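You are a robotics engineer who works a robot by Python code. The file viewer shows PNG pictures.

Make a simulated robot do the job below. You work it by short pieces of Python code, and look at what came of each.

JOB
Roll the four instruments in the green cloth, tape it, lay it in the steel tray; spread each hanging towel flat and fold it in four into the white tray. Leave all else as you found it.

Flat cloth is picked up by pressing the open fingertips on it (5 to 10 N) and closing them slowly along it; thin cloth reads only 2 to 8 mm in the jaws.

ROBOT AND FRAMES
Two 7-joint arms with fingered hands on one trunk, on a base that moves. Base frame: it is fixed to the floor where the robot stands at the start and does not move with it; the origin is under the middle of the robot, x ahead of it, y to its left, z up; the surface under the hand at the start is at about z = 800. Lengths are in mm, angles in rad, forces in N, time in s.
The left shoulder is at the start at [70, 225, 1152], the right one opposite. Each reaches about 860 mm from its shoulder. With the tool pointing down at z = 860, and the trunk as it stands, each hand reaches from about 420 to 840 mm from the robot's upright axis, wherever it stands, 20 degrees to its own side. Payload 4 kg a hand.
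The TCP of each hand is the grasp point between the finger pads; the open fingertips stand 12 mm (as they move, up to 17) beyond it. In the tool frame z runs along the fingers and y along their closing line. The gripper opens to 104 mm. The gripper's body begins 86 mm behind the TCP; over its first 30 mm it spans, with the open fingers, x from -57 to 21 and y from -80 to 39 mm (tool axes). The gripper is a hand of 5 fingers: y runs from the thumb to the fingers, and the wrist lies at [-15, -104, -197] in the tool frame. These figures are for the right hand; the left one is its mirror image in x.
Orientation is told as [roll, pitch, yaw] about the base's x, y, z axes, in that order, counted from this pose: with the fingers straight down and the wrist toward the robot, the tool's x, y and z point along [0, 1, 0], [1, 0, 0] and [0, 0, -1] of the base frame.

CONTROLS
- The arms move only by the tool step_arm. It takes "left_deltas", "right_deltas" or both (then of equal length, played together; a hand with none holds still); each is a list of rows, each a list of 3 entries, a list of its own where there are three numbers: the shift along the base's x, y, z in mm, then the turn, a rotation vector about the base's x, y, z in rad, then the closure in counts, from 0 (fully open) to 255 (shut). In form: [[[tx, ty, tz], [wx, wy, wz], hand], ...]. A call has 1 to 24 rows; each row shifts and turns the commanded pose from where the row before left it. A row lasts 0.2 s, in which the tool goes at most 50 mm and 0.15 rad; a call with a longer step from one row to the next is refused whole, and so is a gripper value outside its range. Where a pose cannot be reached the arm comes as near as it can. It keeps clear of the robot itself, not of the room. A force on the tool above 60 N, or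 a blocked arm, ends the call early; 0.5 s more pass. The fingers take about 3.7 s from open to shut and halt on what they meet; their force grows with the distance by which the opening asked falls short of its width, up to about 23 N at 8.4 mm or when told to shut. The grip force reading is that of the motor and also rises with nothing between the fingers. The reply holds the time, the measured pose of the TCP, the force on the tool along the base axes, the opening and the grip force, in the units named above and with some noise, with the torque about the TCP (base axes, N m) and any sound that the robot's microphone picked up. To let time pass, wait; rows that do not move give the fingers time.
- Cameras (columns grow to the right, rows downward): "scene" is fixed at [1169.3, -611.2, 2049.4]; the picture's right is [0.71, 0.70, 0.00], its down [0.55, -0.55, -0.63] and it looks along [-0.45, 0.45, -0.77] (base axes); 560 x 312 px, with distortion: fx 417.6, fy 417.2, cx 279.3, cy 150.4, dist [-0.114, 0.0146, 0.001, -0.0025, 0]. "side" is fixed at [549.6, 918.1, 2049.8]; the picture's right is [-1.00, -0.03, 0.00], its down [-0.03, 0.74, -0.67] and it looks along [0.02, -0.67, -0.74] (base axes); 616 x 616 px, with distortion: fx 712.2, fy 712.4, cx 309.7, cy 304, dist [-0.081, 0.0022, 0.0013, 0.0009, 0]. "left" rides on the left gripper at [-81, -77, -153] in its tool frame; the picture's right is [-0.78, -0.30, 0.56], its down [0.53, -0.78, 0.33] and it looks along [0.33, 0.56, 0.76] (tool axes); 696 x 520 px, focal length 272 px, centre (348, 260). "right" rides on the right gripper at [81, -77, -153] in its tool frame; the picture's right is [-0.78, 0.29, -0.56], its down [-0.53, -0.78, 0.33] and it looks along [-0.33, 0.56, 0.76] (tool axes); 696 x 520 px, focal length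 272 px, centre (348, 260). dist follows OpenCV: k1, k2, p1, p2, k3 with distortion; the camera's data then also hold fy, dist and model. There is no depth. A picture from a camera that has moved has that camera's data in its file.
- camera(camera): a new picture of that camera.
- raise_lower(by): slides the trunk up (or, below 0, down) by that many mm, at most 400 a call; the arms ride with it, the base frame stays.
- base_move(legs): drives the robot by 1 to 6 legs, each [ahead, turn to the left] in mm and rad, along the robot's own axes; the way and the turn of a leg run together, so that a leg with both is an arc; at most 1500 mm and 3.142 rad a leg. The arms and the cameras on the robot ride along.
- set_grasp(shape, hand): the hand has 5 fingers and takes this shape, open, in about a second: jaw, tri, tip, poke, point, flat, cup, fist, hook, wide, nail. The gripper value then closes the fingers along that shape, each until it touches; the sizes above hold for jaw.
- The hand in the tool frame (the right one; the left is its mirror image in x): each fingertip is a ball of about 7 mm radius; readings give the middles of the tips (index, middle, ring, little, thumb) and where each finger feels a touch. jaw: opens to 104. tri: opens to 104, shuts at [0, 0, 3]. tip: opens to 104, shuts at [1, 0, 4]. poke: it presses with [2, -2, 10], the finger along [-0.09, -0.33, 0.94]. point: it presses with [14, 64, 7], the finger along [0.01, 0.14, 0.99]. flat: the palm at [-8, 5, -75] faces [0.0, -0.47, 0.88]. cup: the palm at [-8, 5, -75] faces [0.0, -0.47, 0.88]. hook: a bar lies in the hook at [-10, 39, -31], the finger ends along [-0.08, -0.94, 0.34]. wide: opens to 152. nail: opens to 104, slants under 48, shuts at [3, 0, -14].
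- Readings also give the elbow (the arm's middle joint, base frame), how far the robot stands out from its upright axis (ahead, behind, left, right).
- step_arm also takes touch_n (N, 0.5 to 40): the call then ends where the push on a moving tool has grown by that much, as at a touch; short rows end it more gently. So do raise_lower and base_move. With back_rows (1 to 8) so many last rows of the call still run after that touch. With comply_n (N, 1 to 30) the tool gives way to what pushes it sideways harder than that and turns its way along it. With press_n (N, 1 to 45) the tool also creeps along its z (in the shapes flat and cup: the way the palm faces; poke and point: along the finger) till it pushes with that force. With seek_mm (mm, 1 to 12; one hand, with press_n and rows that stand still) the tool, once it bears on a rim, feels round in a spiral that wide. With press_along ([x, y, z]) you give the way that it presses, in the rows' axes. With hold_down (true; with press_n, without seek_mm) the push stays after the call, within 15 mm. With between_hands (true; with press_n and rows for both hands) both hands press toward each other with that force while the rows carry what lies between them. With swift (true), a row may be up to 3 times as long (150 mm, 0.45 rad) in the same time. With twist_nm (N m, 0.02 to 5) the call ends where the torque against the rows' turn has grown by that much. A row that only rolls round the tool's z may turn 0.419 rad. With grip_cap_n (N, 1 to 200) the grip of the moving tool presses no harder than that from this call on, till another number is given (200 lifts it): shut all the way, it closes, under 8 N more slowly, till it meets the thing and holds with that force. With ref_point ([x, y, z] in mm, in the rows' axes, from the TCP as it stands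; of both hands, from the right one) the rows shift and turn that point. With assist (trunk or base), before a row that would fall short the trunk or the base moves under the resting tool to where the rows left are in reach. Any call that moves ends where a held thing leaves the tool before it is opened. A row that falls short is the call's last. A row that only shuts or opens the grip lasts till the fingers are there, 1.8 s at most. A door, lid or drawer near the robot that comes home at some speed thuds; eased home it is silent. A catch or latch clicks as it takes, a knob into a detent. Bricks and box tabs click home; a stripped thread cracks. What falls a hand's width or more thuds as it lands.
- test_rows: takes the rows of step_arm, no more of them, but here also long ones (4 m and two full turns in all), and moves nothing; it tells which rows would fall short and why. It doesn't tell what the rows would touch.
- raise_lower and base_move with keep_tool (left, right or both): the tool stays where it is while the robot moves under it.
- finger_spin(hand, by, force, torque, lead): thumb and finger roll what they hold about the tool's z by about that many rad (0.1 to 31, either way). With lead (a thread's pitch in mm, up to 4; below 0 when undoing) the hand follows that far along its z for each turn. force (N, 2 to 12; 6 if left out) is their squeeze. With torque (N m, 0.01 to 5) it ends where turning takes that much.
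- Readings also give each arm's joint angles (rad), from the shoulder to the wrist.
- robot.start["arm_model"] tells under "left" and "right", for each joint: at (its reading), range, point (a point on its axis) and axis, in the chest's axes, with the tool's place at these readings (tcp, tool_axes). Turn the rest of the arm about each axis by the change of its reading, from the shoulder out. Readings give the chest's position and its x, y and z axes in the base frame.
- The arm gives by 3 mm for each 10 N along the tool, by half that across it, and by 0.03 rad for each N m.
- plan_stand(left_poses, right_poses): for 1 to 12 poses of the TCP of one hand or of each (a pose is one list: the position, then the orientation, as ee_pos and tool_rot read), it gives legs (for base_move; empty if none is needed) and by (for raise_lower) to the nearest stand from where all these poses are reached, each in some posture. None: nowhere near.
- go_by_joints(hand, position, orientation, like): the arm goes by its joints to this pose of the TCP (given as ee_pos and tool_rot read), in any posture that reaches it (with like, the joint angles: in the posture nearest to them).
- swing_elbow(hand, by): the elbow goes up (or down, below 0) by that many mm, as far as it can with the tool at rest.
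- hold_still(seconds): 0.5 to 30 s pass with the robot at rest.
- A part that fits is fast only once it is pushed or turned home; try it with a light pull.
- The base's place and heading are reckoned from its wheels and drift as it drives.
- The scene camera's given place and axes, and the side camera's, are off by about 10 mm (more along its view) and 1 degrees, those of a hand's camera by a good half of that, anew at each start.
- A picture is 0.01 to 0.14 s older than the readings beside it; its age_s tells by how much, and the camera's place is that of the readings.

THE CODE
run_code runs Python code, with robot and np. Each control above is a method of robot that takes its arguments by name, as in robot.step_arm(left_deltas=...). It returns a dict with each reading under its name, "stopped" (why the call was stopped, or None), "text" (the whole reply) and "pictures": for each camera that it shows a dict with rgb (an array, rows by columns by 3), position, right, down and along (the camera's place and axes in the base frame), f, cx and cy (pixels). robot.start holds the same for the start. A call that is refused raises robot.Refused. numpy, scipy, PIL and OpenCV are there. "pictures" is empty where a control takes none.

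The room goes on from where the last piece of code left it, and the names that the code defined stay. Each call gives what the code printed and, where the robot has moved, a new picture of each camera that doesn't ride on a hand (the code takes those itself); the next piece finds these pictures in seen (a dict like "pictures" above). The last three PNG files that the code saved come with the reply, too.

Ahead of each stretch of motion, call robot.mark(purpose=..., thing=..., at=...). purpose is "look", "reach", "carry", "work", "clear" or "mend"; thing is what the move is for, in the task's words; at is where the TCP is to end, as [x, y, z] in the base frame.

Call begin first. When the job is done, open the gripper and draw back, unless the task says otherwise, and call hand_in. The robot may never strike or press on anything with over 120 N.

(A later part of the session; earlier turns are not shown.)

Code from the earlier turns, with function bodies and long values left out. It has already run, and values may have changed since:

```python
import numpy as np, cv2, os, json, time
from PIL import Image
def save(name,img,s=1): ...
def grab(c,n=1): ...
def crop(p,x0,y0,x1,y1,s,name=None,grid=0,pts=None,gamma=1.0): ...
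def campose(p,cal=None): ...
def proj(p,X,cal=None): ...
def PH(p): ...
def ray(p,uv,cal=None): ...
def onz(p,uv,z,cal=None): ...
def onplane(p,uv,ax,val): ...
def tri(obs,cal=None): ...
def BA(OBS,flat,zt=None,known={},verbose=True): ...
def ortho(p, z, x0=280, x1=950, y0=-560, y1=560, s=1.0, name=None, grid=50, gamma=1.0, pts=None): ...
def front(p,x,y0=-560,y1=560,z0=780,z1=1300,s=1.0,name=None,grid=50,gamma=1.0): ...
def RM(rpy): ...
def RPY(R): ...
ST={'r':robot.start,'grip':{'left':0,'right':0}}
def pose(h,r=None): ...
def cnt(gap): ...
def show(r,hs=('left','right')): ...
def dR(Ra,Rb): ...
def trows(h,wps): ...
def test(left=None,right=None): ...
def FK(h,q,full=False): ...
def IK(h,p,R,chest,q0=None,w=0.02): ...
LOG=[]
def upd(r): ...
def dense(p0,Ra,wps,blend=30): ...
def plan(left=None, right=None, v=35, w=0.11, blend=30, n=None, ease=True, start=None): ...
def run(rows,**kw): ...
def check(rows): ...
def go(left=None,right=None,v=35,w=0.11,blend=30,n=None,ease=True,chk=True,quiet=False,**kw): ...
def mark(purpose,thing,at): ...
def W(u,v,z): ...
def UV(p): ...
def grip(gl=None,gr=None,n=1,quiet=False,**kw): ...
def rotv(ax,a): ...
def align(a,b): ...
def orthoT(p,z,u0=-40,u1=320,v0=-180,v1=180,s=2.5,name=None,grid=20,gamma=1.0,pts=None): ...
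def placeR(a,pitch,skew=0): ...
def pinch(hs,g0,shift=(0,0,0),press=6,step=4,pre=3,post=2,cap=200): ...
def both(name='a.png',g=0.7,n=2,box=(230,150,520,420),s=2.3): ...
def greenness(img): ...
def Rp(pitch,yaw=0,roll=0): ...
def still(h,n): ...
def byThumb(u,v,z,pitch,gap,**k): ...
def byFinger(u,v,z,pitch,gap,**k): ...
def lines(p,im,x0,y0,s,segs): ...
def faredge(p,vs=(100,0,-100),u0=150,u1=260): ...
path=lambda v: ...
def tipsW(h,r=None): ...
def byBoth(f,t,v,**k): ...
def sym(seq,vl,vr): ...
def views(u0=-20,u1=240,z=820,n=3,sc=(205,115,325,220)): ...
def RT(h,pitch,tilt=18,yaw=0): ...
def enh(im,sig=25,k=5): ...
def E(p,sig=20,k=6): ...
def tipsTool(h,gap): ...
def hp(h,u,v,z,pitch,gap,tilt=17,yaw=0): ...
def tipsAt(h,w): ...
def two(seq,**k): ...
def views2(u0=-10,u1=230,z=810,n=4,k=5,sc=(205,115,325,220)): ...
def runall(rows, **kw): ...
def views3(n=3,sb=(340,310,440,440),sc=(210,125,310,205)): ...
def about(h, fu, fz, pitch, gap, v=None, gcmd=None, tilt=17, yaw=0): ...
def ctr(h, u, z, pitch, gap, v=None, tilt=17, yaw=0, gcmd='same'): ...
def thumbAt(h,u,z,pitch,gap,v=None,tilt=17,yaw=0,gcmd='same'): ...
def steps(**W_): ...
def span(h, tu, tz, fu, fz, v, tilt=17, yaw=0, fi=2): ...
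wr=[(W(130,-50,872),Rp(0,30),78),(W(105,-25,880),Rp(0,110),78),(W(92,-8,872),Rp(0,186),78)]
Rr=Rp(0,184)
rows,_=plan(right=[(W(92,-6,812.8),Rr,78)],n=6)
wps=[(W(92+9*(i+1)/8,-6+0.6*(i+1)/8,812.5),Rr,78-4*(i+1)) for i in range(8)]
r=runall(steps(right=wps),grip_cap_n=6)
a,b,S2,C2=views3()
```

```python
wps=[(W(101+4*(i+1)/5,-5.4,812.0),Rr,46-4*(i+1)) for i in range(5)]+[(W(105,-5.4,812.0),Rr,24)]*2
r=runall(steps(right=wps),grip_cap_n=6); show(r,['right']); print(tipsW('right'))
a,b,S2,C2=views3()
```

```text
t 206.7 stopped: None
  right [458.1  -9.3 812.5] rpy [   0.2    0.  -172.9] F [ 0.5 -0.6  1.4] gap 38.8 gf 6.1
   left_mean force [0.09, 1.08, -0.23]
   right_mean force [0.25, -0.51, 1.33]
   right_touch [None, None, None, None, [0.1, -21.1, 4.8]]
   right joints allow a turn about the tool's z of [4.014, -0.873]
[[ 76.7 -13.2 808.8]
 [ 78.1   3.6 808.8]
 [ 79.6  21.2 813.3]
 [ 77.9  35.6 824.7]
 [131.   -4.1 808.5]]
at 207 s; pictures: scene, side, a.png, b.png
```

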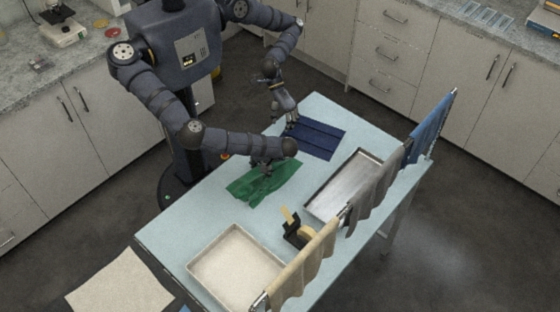

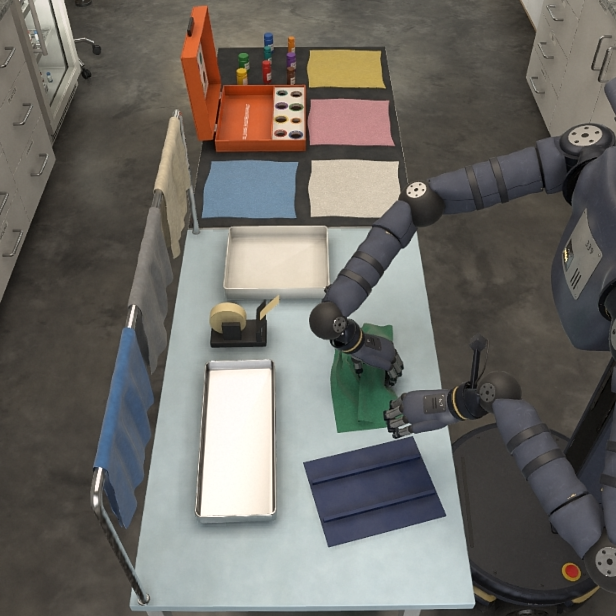

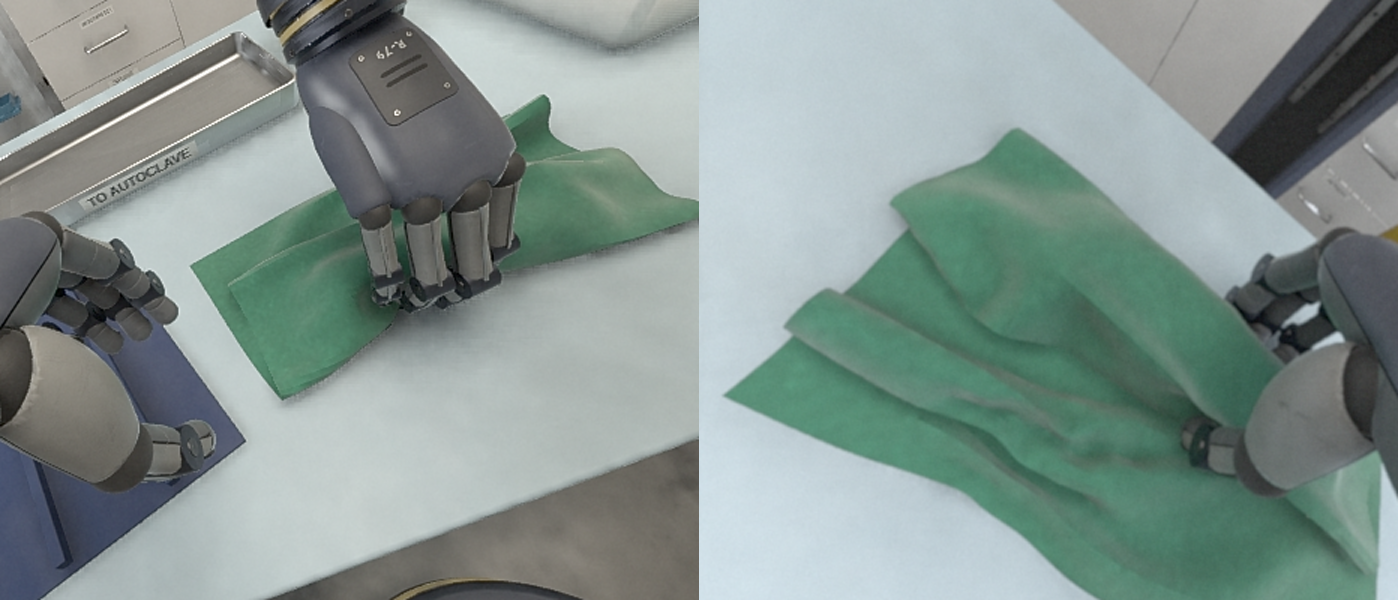

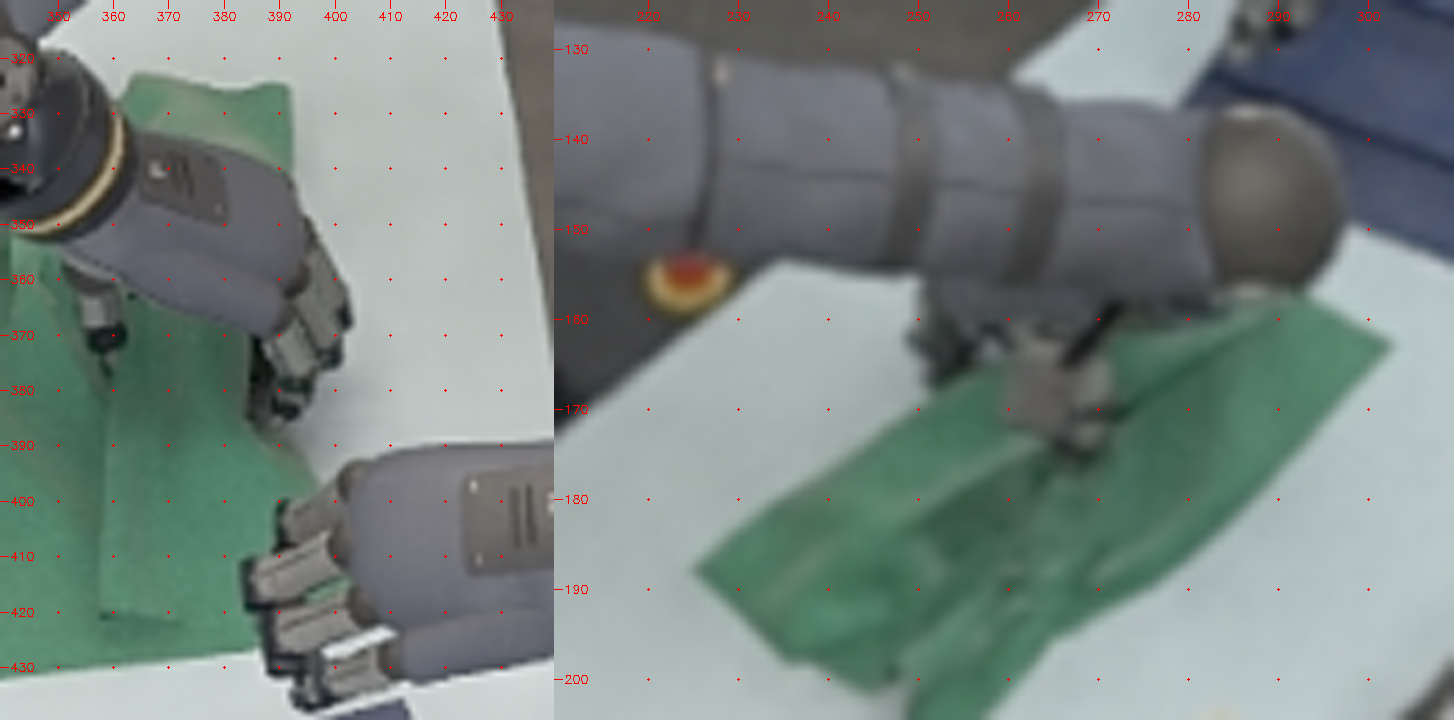

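```python
mark('mend','green cloth',W(100,-10,812))
rows,_=plan(right=[(W(122,-22,811.8),Rp(0,114))],w=0.11); print(check(rows)[:60])
r=runall(rows); show(r,['right']); print(tipsW('right'))
a,b,S2,C2=views3(3,(310,290,450,450),(200,115,320,220))
```

```text
every row is in reach
right fingertips at the last pose, as 
t 209.8 stopped: None
  right [476.4 -24.7 812.9] rpy [  0.1   0.2 117.3] F [-0.8 -0.5  4.2] gap 36.8 gf 6.0
   right_touch [None, None, None, None, [-1.2, -22.7, 4.2]]
   right joints allow a turn about the tool's z of [0.698, -2.094]
[[105.7   0.7 809.1]
 [121.6   6.2 809.1]
 [137.7  10.6 812.3]
 [150.9  16.4 824.7]
 [133.8 -46.1 809.9]]
at 210 s; pictures: scene, side, a.png, b.png
```

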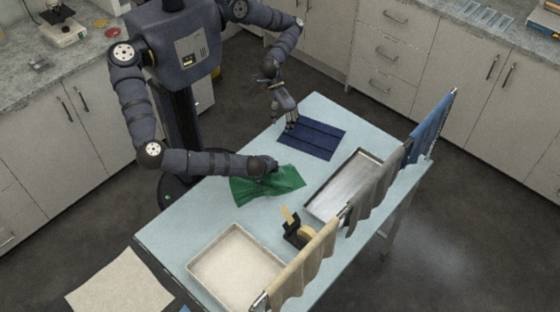

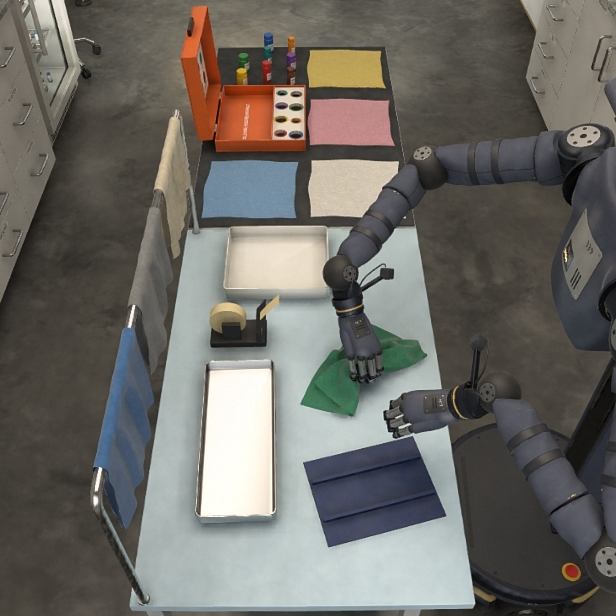

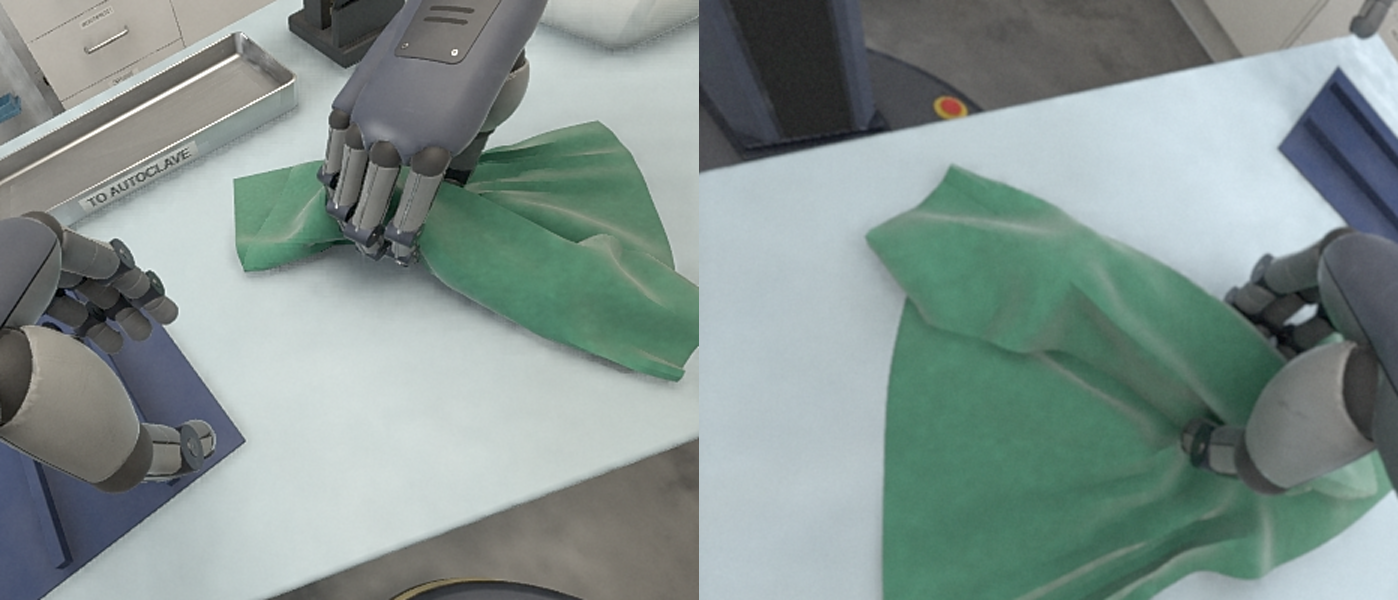

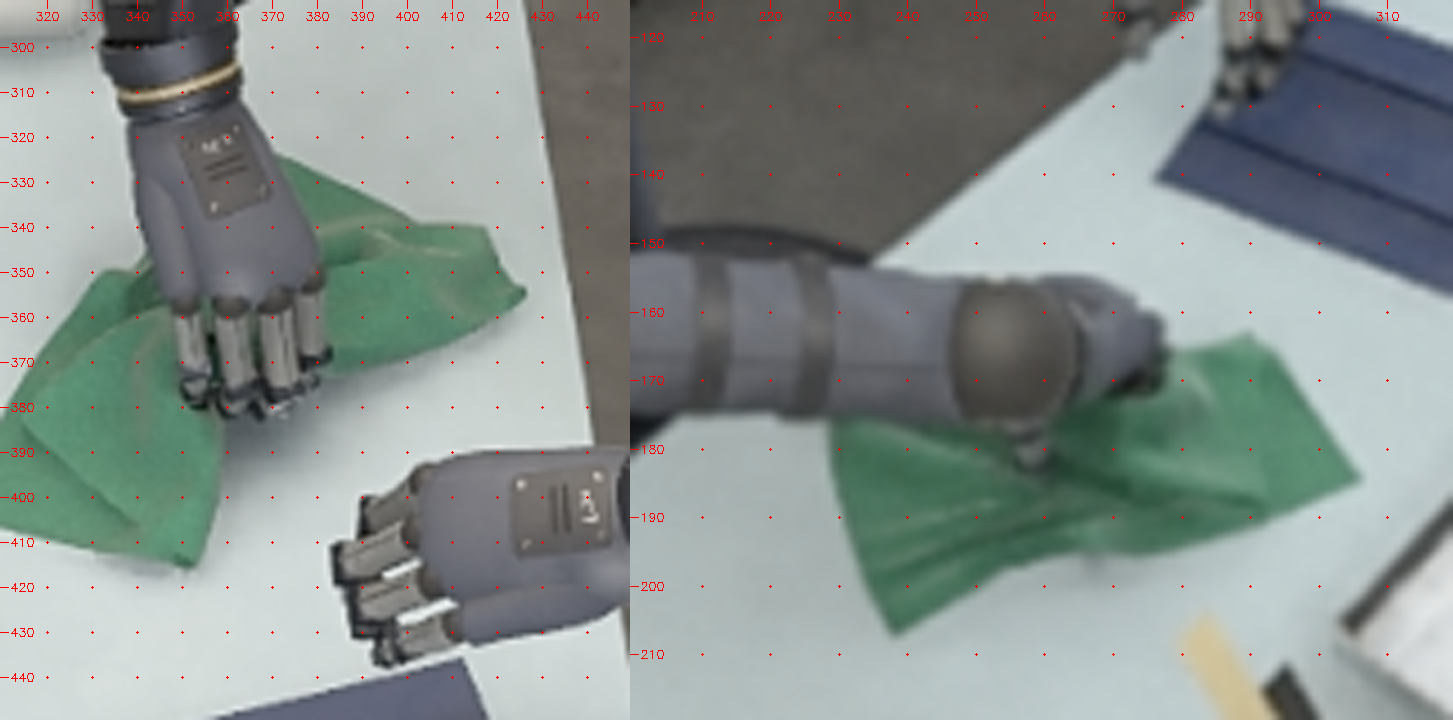

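```python
Image.fromarray(np.hstack([orthoT(p,805,-40,300,-200,140,1.45,None,20,0.7) for p in (a,b,S2)])).save('a.png')
orthoT(C2,805,-40,300,-200,140,2.5,'b.png',20,0.7)
```

```text
at 210 s; pictures: a.png, b.png
```

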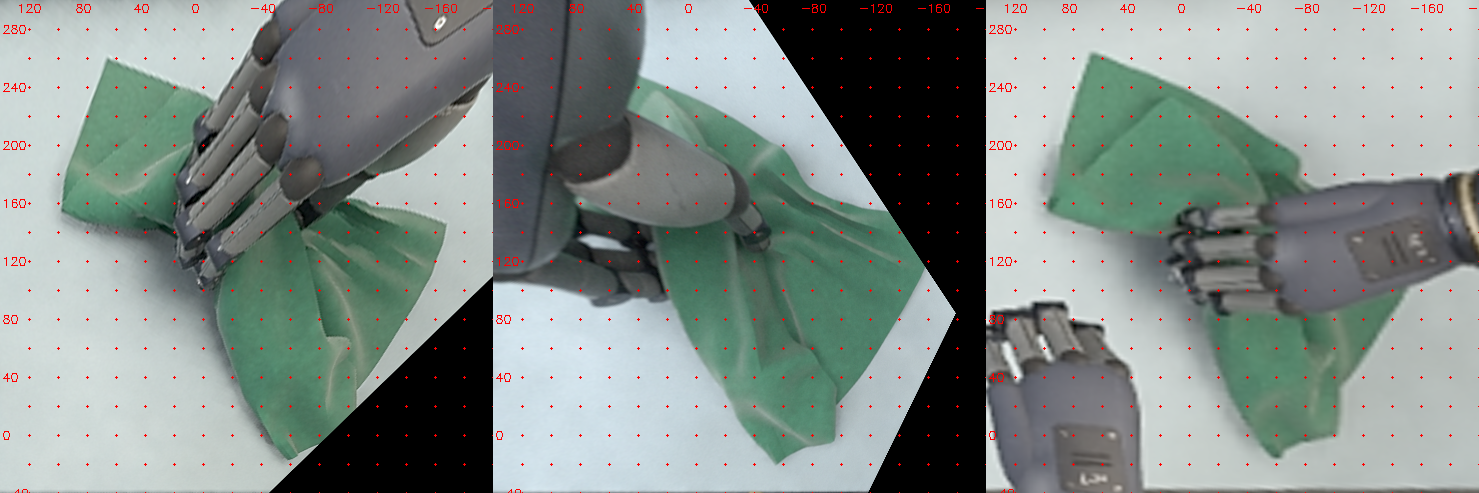

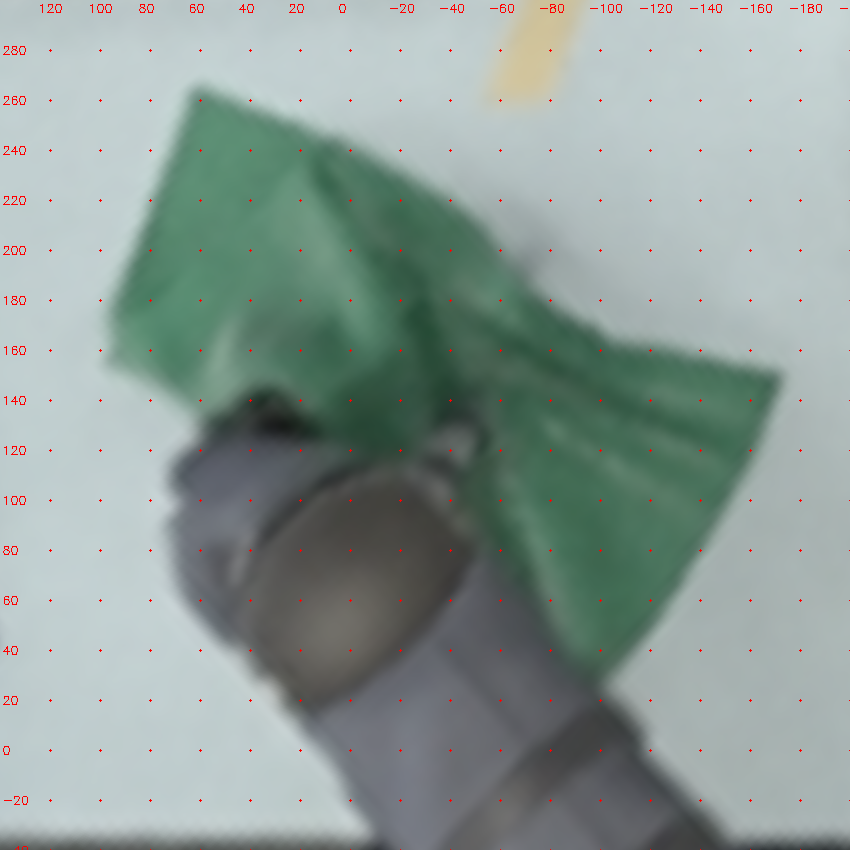

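```python
mark('mend','green cloth',W(108,-8,812))
rows,_=plan(right=[(W(108,-8,812),Rp(0,158))],w=0.11); print(check(rows)[:60])
r=runall(rows); show(r,['right']); print(tipsW('right'))
a,b,S2,C2=views3(3,(310,290,450,450),(200,115,320,220))
Image.fromarray(np.hstack([orthoT(p,805,-40,300,-200,140,1.45,None,20,0.7) for p in (a,b,C2)])).save('c.png')
for i,r in enumerate(LOG[:60]):
    if UV(np.array(r['right_ee_pos']))[0]<10: print(i,r['time_s'],UV(np.array(r['right_ee_pos'])),np.degrees(r['right_tool_rot']),r['right_finger_gap'],r['right_contact_force'],np.round(tipsW('right',r)[[1,4]],1).tolist())
```

```text
every row is in reach
right fingertips at the last pose, as 
t 212.4 stopped: None
  right [461.3 -11.6 812.5] rpy [ -0.1   0.3 160.5] F [ 1.2 -1.3  7.7] gap 36.8 gf 6.4
   right_touch [None, None, None, None, [0.2, -22.7, 5.0]]
   right joints allow a turn about the tool's z of [1.396, -1.396]
[[ 80.3  -2.7 808.7]
 [ 89.4  11.6 808.6]
 [ 97.7  25.7 811.4]
 [102.5  39.6 824.5]
 [131.7 -19.3 809.1]]
35 75.5 [ -13.3 -103.6  816. ] [0.1 7.1 2.8] 43.6 [3.1, -1.0, 6.0] [[15.3, -115.0, 808.1], [-43.7, -103.7, 817.0]]
36 76.7 [ -20.8 -104.1  815.8] [0.1 7.3 2.8] 44.4 [1.2, -0.3, 3.8] [[7.7, -115.5, 807.8], [-51.2, -104.2, 816.9]]
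37 79.4 [ -27.2 -104.6  803.1] [ -0.2 -27.7   3.2] 44.8 [2.0, -0.9, -1.5] [[0.8, -115.9, 813.0], [-52.8, -105.0, 786.5]]
38 80.8 [ -47.1 -103.5  804.7] [ -0.1 -19.9   3.1] 44.8 [1.0, -2.2, -0.8] [[-18.0, -114.8, 810.7], [-74.6, -103.8, 791.8]]
39 82.7 [ -39.1 -103.4  801.9] [ -0.2 -20.4   3.1] 44.4 [0.4, -1.5, 4.5] [[-10.1, -114.7, 808.1], [-66.5, -103.7, 788.7]]
40 85.0 [ -32.2 -102.9  807.6] [  0.4 -13.7   3.3] 19.8 [-2.5, 0.0, 5.6] [[-14.3, -113.5, 808.5], [-47.2, -102.7, 802.3]]
41 87.5 [ -24.1 -104.4  817. ] [-0.5 -1.6  3.1] 8.6 [1.2, -2.5, -2.6] [[-16.3, -115.2, 815.1], [-26.1, -104.6, 818.0]]
at 213 s; pictures: scene, side, a.png, b.png, c.png
```

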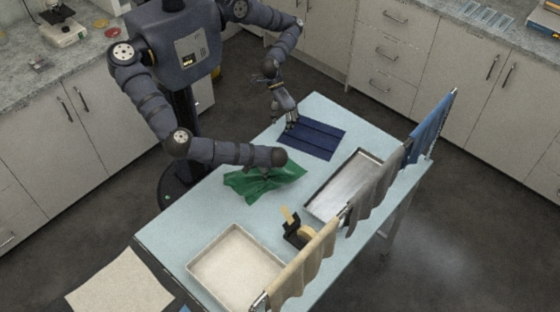

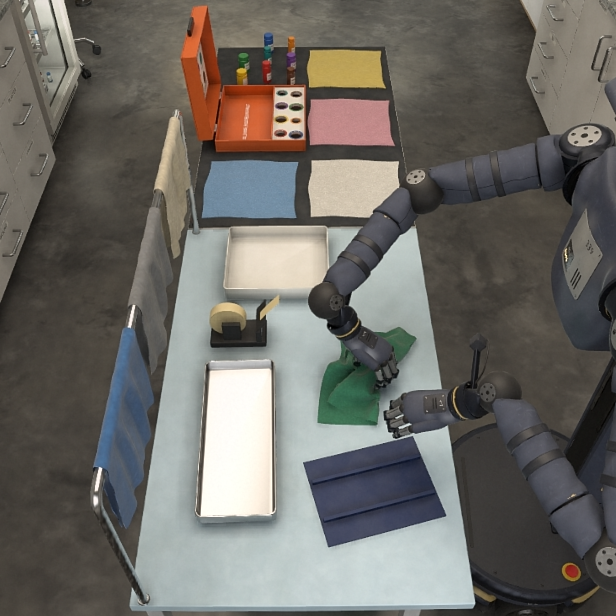

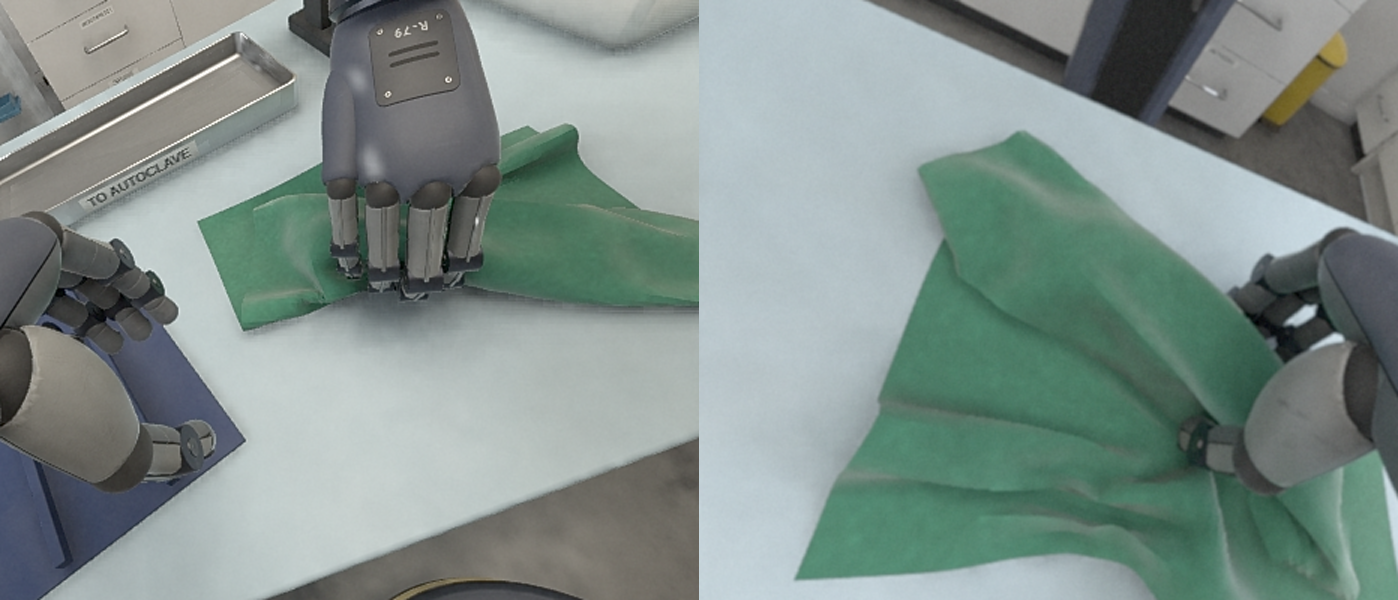

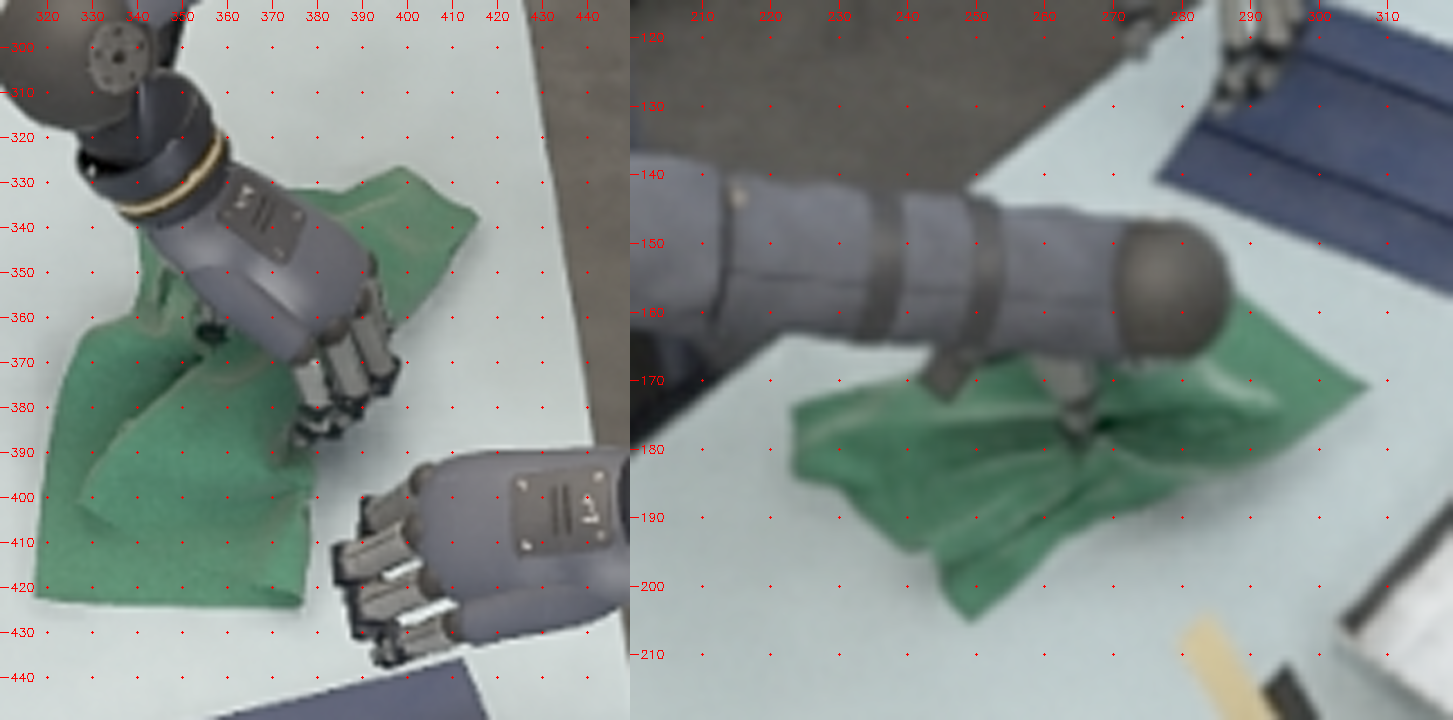

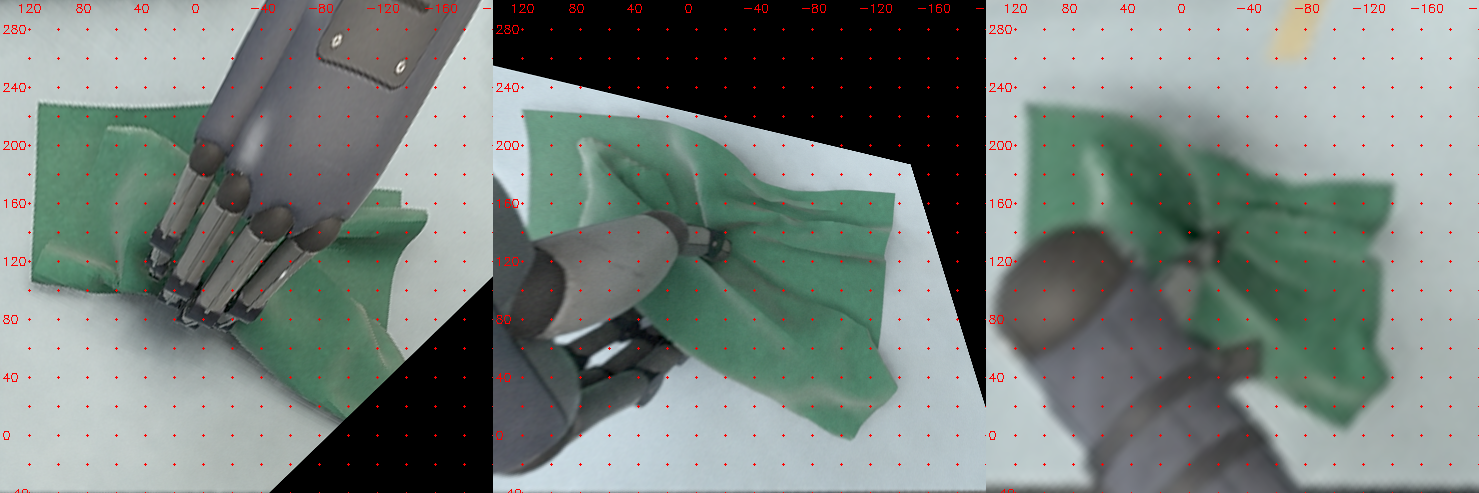

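```python
a=grab('left',8); b=grab('right',8); S2=grab('side',8)
crop(E(a) if False else a,340,170,520,300,7,'a.png',0,None,0.8)
crop(b,40,120,480,520,3,'b.png',0,None,0.8)
crop(S2,305,315,425,435,9,'c.png',0,None,0.8)
```

```text
at 213 s; pictures: a.png, b.png, c.png
```

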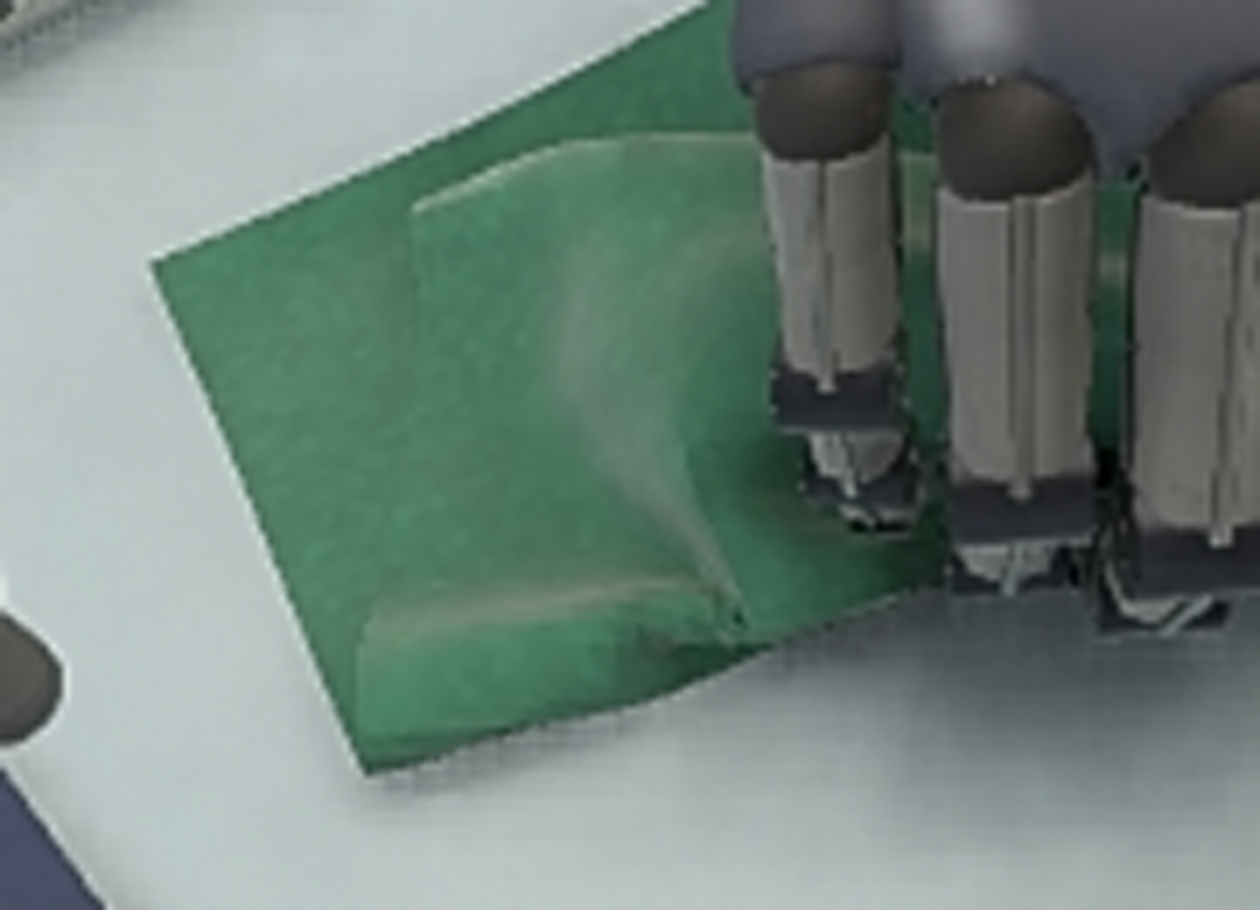

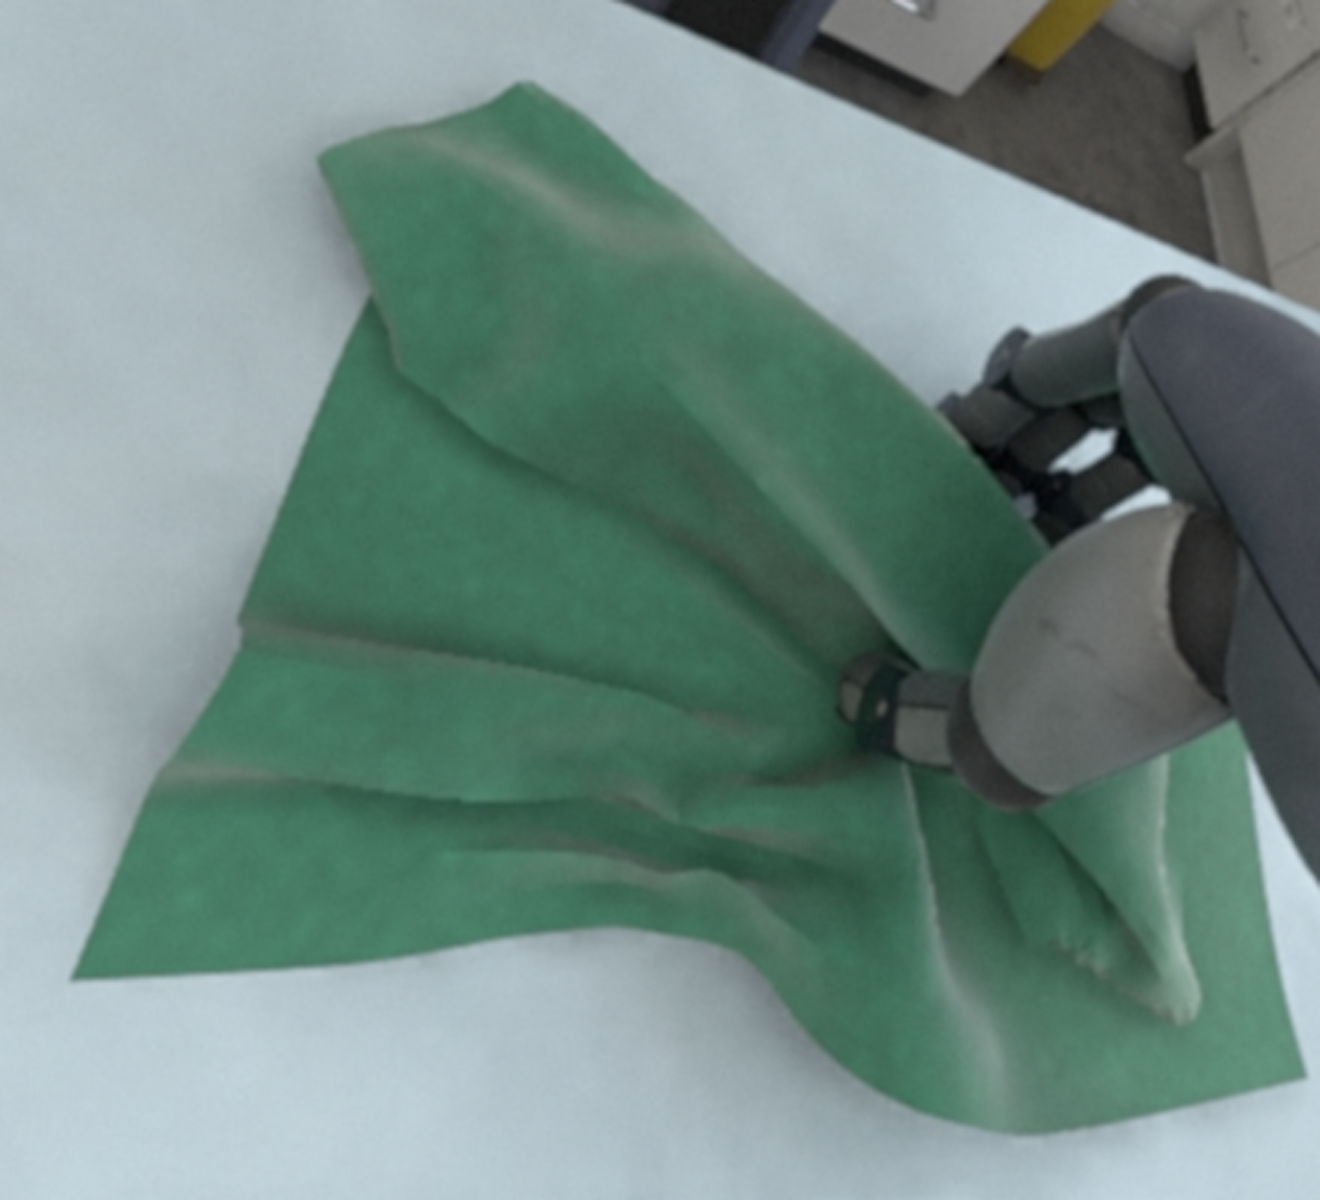

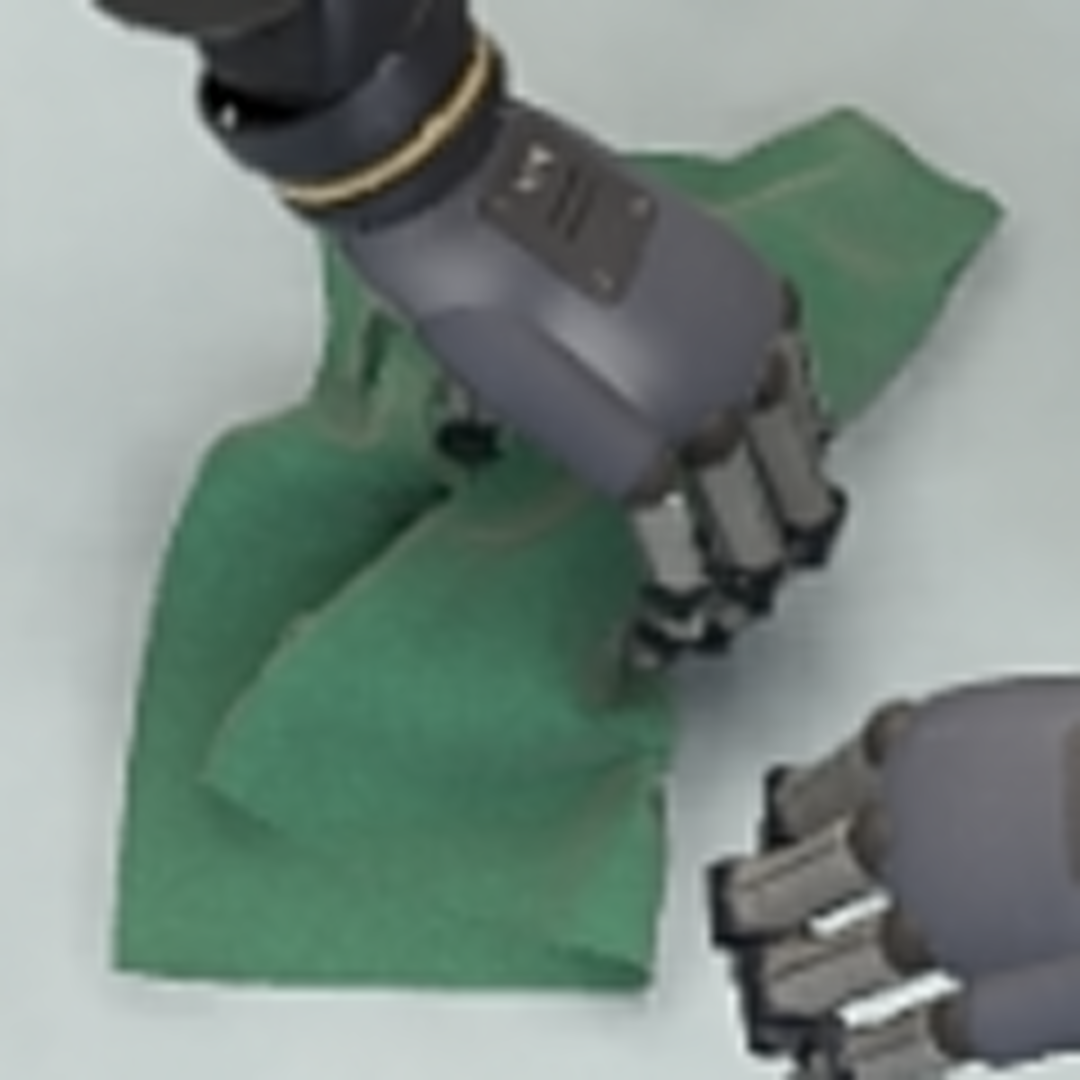

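```python
C2=grab('scene',12)
def gmask(im):
    im=np.asarray(im,np.float32); return (im[...,1]-im[...,0])/(im[...,1]+im[...,0]+1)
def hemline(p,z,u0=150,u1=250,v0=-100,v1=110,s=2,th=None):
    im=orthoT(p,z,u0,u1,v0,v1,s,None,0); g=gmask(im)
    lo=np.median(g[:5][np.asarray(im[:5,:,1])>0]) if (im[:5,:,1]>0).any() else 0.05; hi=np.percentile(g,85); m=(g>(lo+hi)/2)
    cs,_=cv2.findContours(m.astype(np.uint8),cv2.RETR_EXTERNAL,cv2.CHAIN_APPROX_NONE)
    c=max(cs,key=len)[:,0,:]
    return np.c_[u1-c[:,1]/s,v1-c[:,0]/s]
ims=[]
for z in (802,812,822,832):
    im=np.full((400,840,3),255,np.uint8)
    for p,col in ((b,(255,0,0)),(S2,(0,150,0)),(C2,(0,0,255)),(a,(200,0,200))):
        for u,v in hemline(p,z): cv2.circle(im,(int((110-v)*4),int((250-u)*4)),1,col,-1)
    for v in range(-100,111,20): cv2.putText(im,str(v),(int((110-v)*4)-10,12),0,0.4,(0,0,0),1); cv2.line(im,(int((110-v)*4),14),(int((110-v)*4),400),(220,220,220),1)
    for u in range(160,250,20): cv2.putText(im,str(u),(2,int((250-u)*4)),0,0.4,(0,0,0),1)
    cv2.putText(im,'z=%d'%z,(700,50),0,0.7,(0,0,0),2); ims.append(im)
Image.fromarray(np.vstack([np.hstack(ims[:2]),np.hstack(ims[2:])])).save('a.png')
Image.fromarray(np.vstack([orthoT(p,803,120,250,-100,110,3.2,None,20,0.8) for p in (b,S2,C2)])).save('b.png')
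```

```text
at 213 s; pictures: a.png, b.png
```

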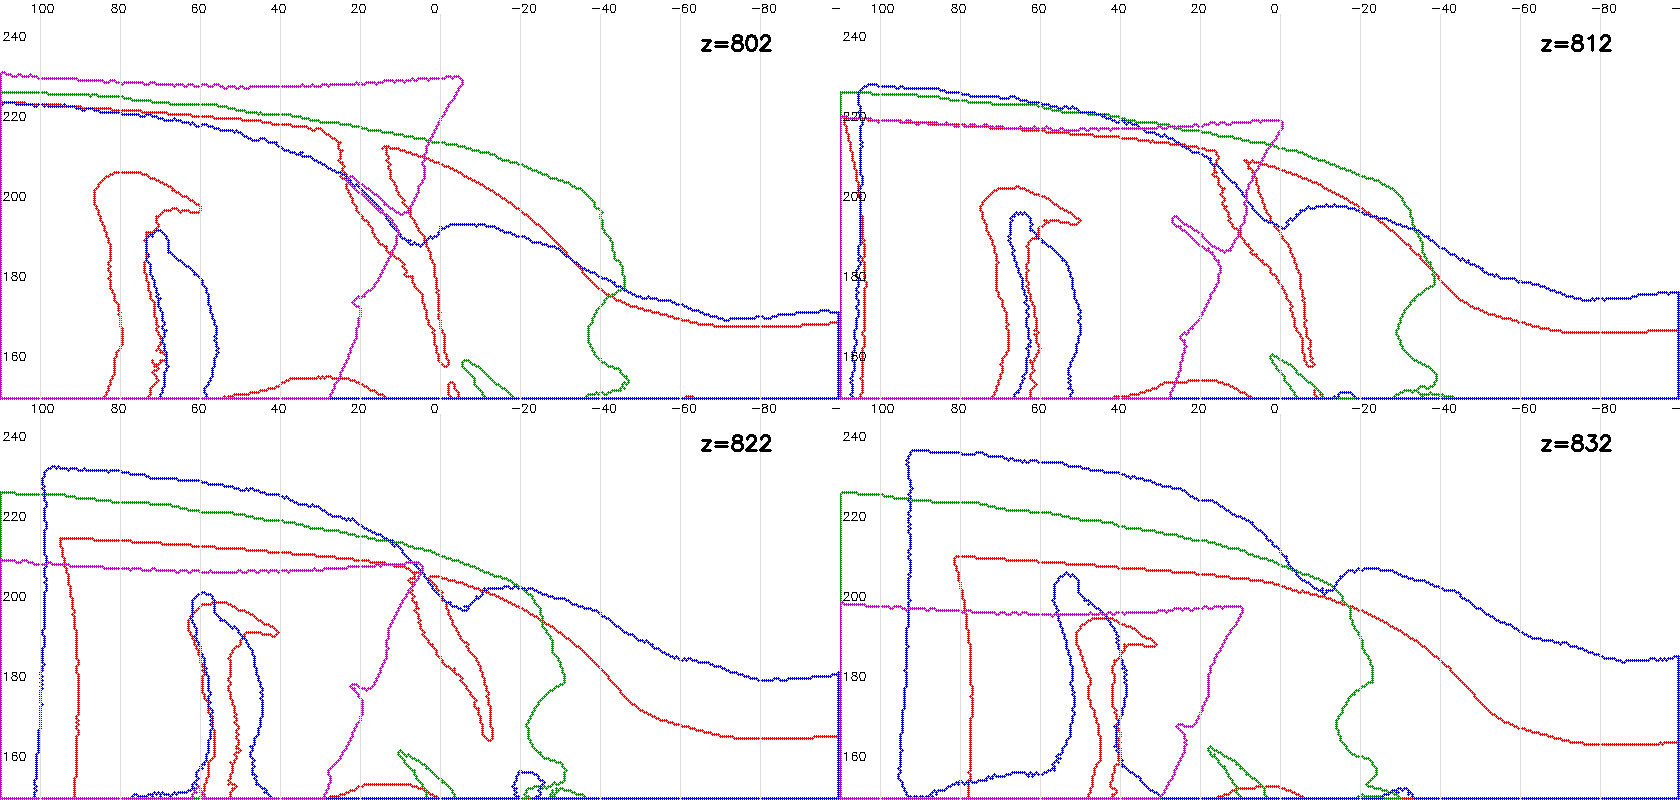

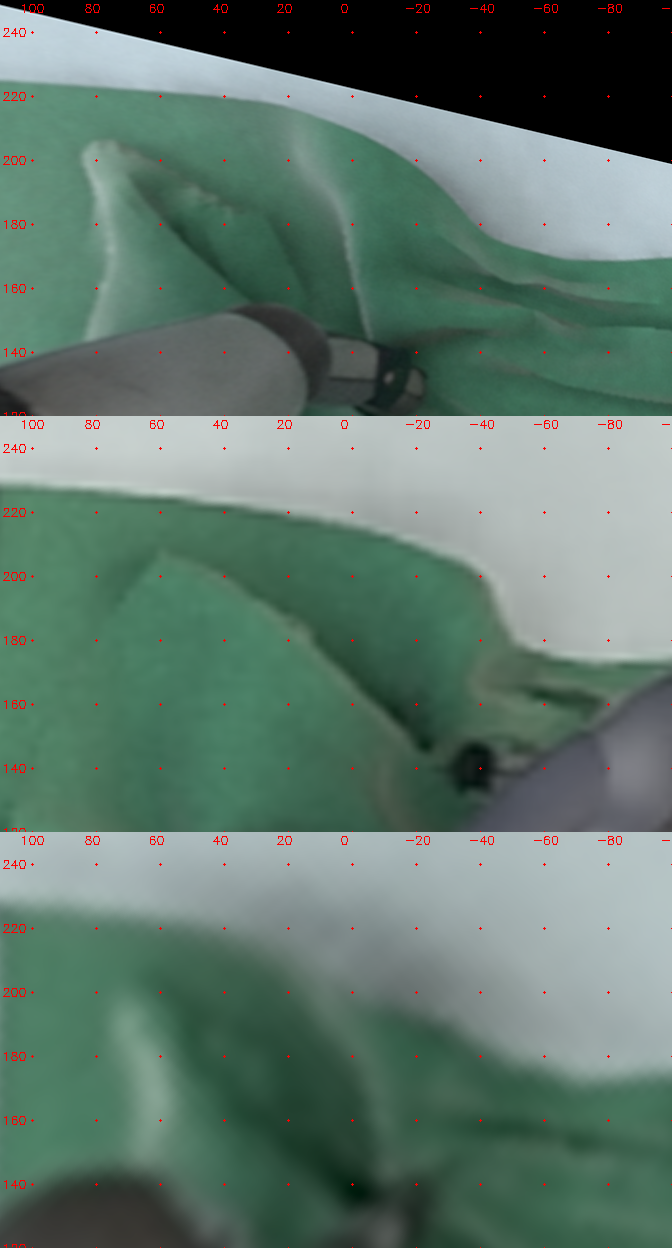

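```python
def atTip(h,i,u,v,z,R,gap,gcmd='same'):
    return (W(u,v,z)-R@tipsTool(h,gap)[i],R,gap if gcmd=='same' else gcmd)
for yaw,pit,til in ((-10,22,8),(-20,22,8),(-15,25,10),(0,22,8),(-20,20,4)):
    R=RT('left',pit,til,yaw); w=atTip('left',0,200,-14,809,R,35)
    print(yaw,pit,til,UV(w[0]),tipsAt('left',w).round(0).tolist())
```

```text
-10 22 8 [179.9  -3.9 821.1] [[200.0, -14.0, 809.0], [202.0, 2.0, 807.0], [206.0, 19.0, 808.0], [214.0, 34.0, 816.0], [155.0, 0.0, 828.0]]
-20 22 8 [182.   -0.5 821.1] [[200.0, -14.0, 809.0], [205.0, 2.0, 807.0], [212.0, 17.0, 808.0], [223.0, 31.0, 816.0], [159.0, 8.0, 828.0]]
-15 25 10 [181.4  -2.2 822. ] [[200.0, -14.0, 809.0], [203.0, 2.0, 807.0], [209.0, 18.0, 807.0], [218.0, 33.0, 815.0], [158.0, 4.0, 830.0]]
0 22 8 [178.5  -7.5 821.1] [[200.0, -14.0, 809.0], [199.0, 2.0, 807.0], [201.0, 20.0, 808.0], [206.0, 36.0, 816.0], [154.0, -8.0, 828.0]]
-20 20 4 [181.7  -0.7 820.7] [[200.0, -14.0, 809.0], [205.0, 2.0, 808.0], [213.0, 17.0, 810.0], [223.0, 30.0, 820.0], [158.0, 8.0, 827.0]]
at 213 s; pictures: none, as the robot has not moved
```

```python
Rs=RT('left',20,20,-8)
pre=atTip('left',1,232,-4,813,Rs,35); print(UV(pre[0]),tipsAt('left',pre).round(0).tolist())
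pl,Rl0=pose('left')
r1=steps(right=[(W(108,-8,815),Rp(0,158),42),(W(108,-8,817),Rp(0,158),48),(W(108,-8,824),Rp(0,158),50),(W(108,-8,838),Rp(0,158),50)])
st={'left':pose('left'),'right':(W(108,-8,838),Rp(0,158))}
wr=[(W(112,-20,872),Rp(0,140),50),(W(150,-95,885),RT('right',5,8,75),50),(W(180,-140,880),RT('right',12,17,25),40),(W(185,-140,870),RT('right',15,20,5),35)]
wl=[(W(75,150,893),RT('left',0,17,0),35),(W(170,105,885),RT('left',10,20,-3),35),(W(212,15,858),RT('left',18,20,-8),35),pre]
g0=ST['grip']['right']; ST['grip']['right']=cnt(50)
r2,poses=plan(left=wl,right=wr,w=0.145,blend=25,start=st); ST['grip']['right']=g0
rows={'right':r1['right']+r2['right'],'left':still('left',4)+r2['left']}
print(len(rows['left'])); print(check(rows))
```

```text
[210.4  -9.7 828.1] [[232.0, -20.0, 818.0], [232.0, -4.0, 813.0], [235.0, 13.0, 811.0], [241.0, 31.0, 816.0], [186.0, -7.0, 834.0]]
25
every row is in reach
left fingertips at the last pose, as now bent (base frame): [[592.0, -18.0, 815.0], [592.0, -1.0, 810.0], [593.0, 16.0, 808.0], [598.0, 33.0, 814.0], [532.0, -6.0, 837.0]]
right fingertips at the last pose, as now bent (base frame): [[570.0, -128.0, 859.0], [569.0, -145.0, 854.0], [568.0, -161.0, 852.0], [573.0, -179.0, 859.0], [519.0, -141.0, 872.0]]
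at 213 s; pictures: scene, side
```

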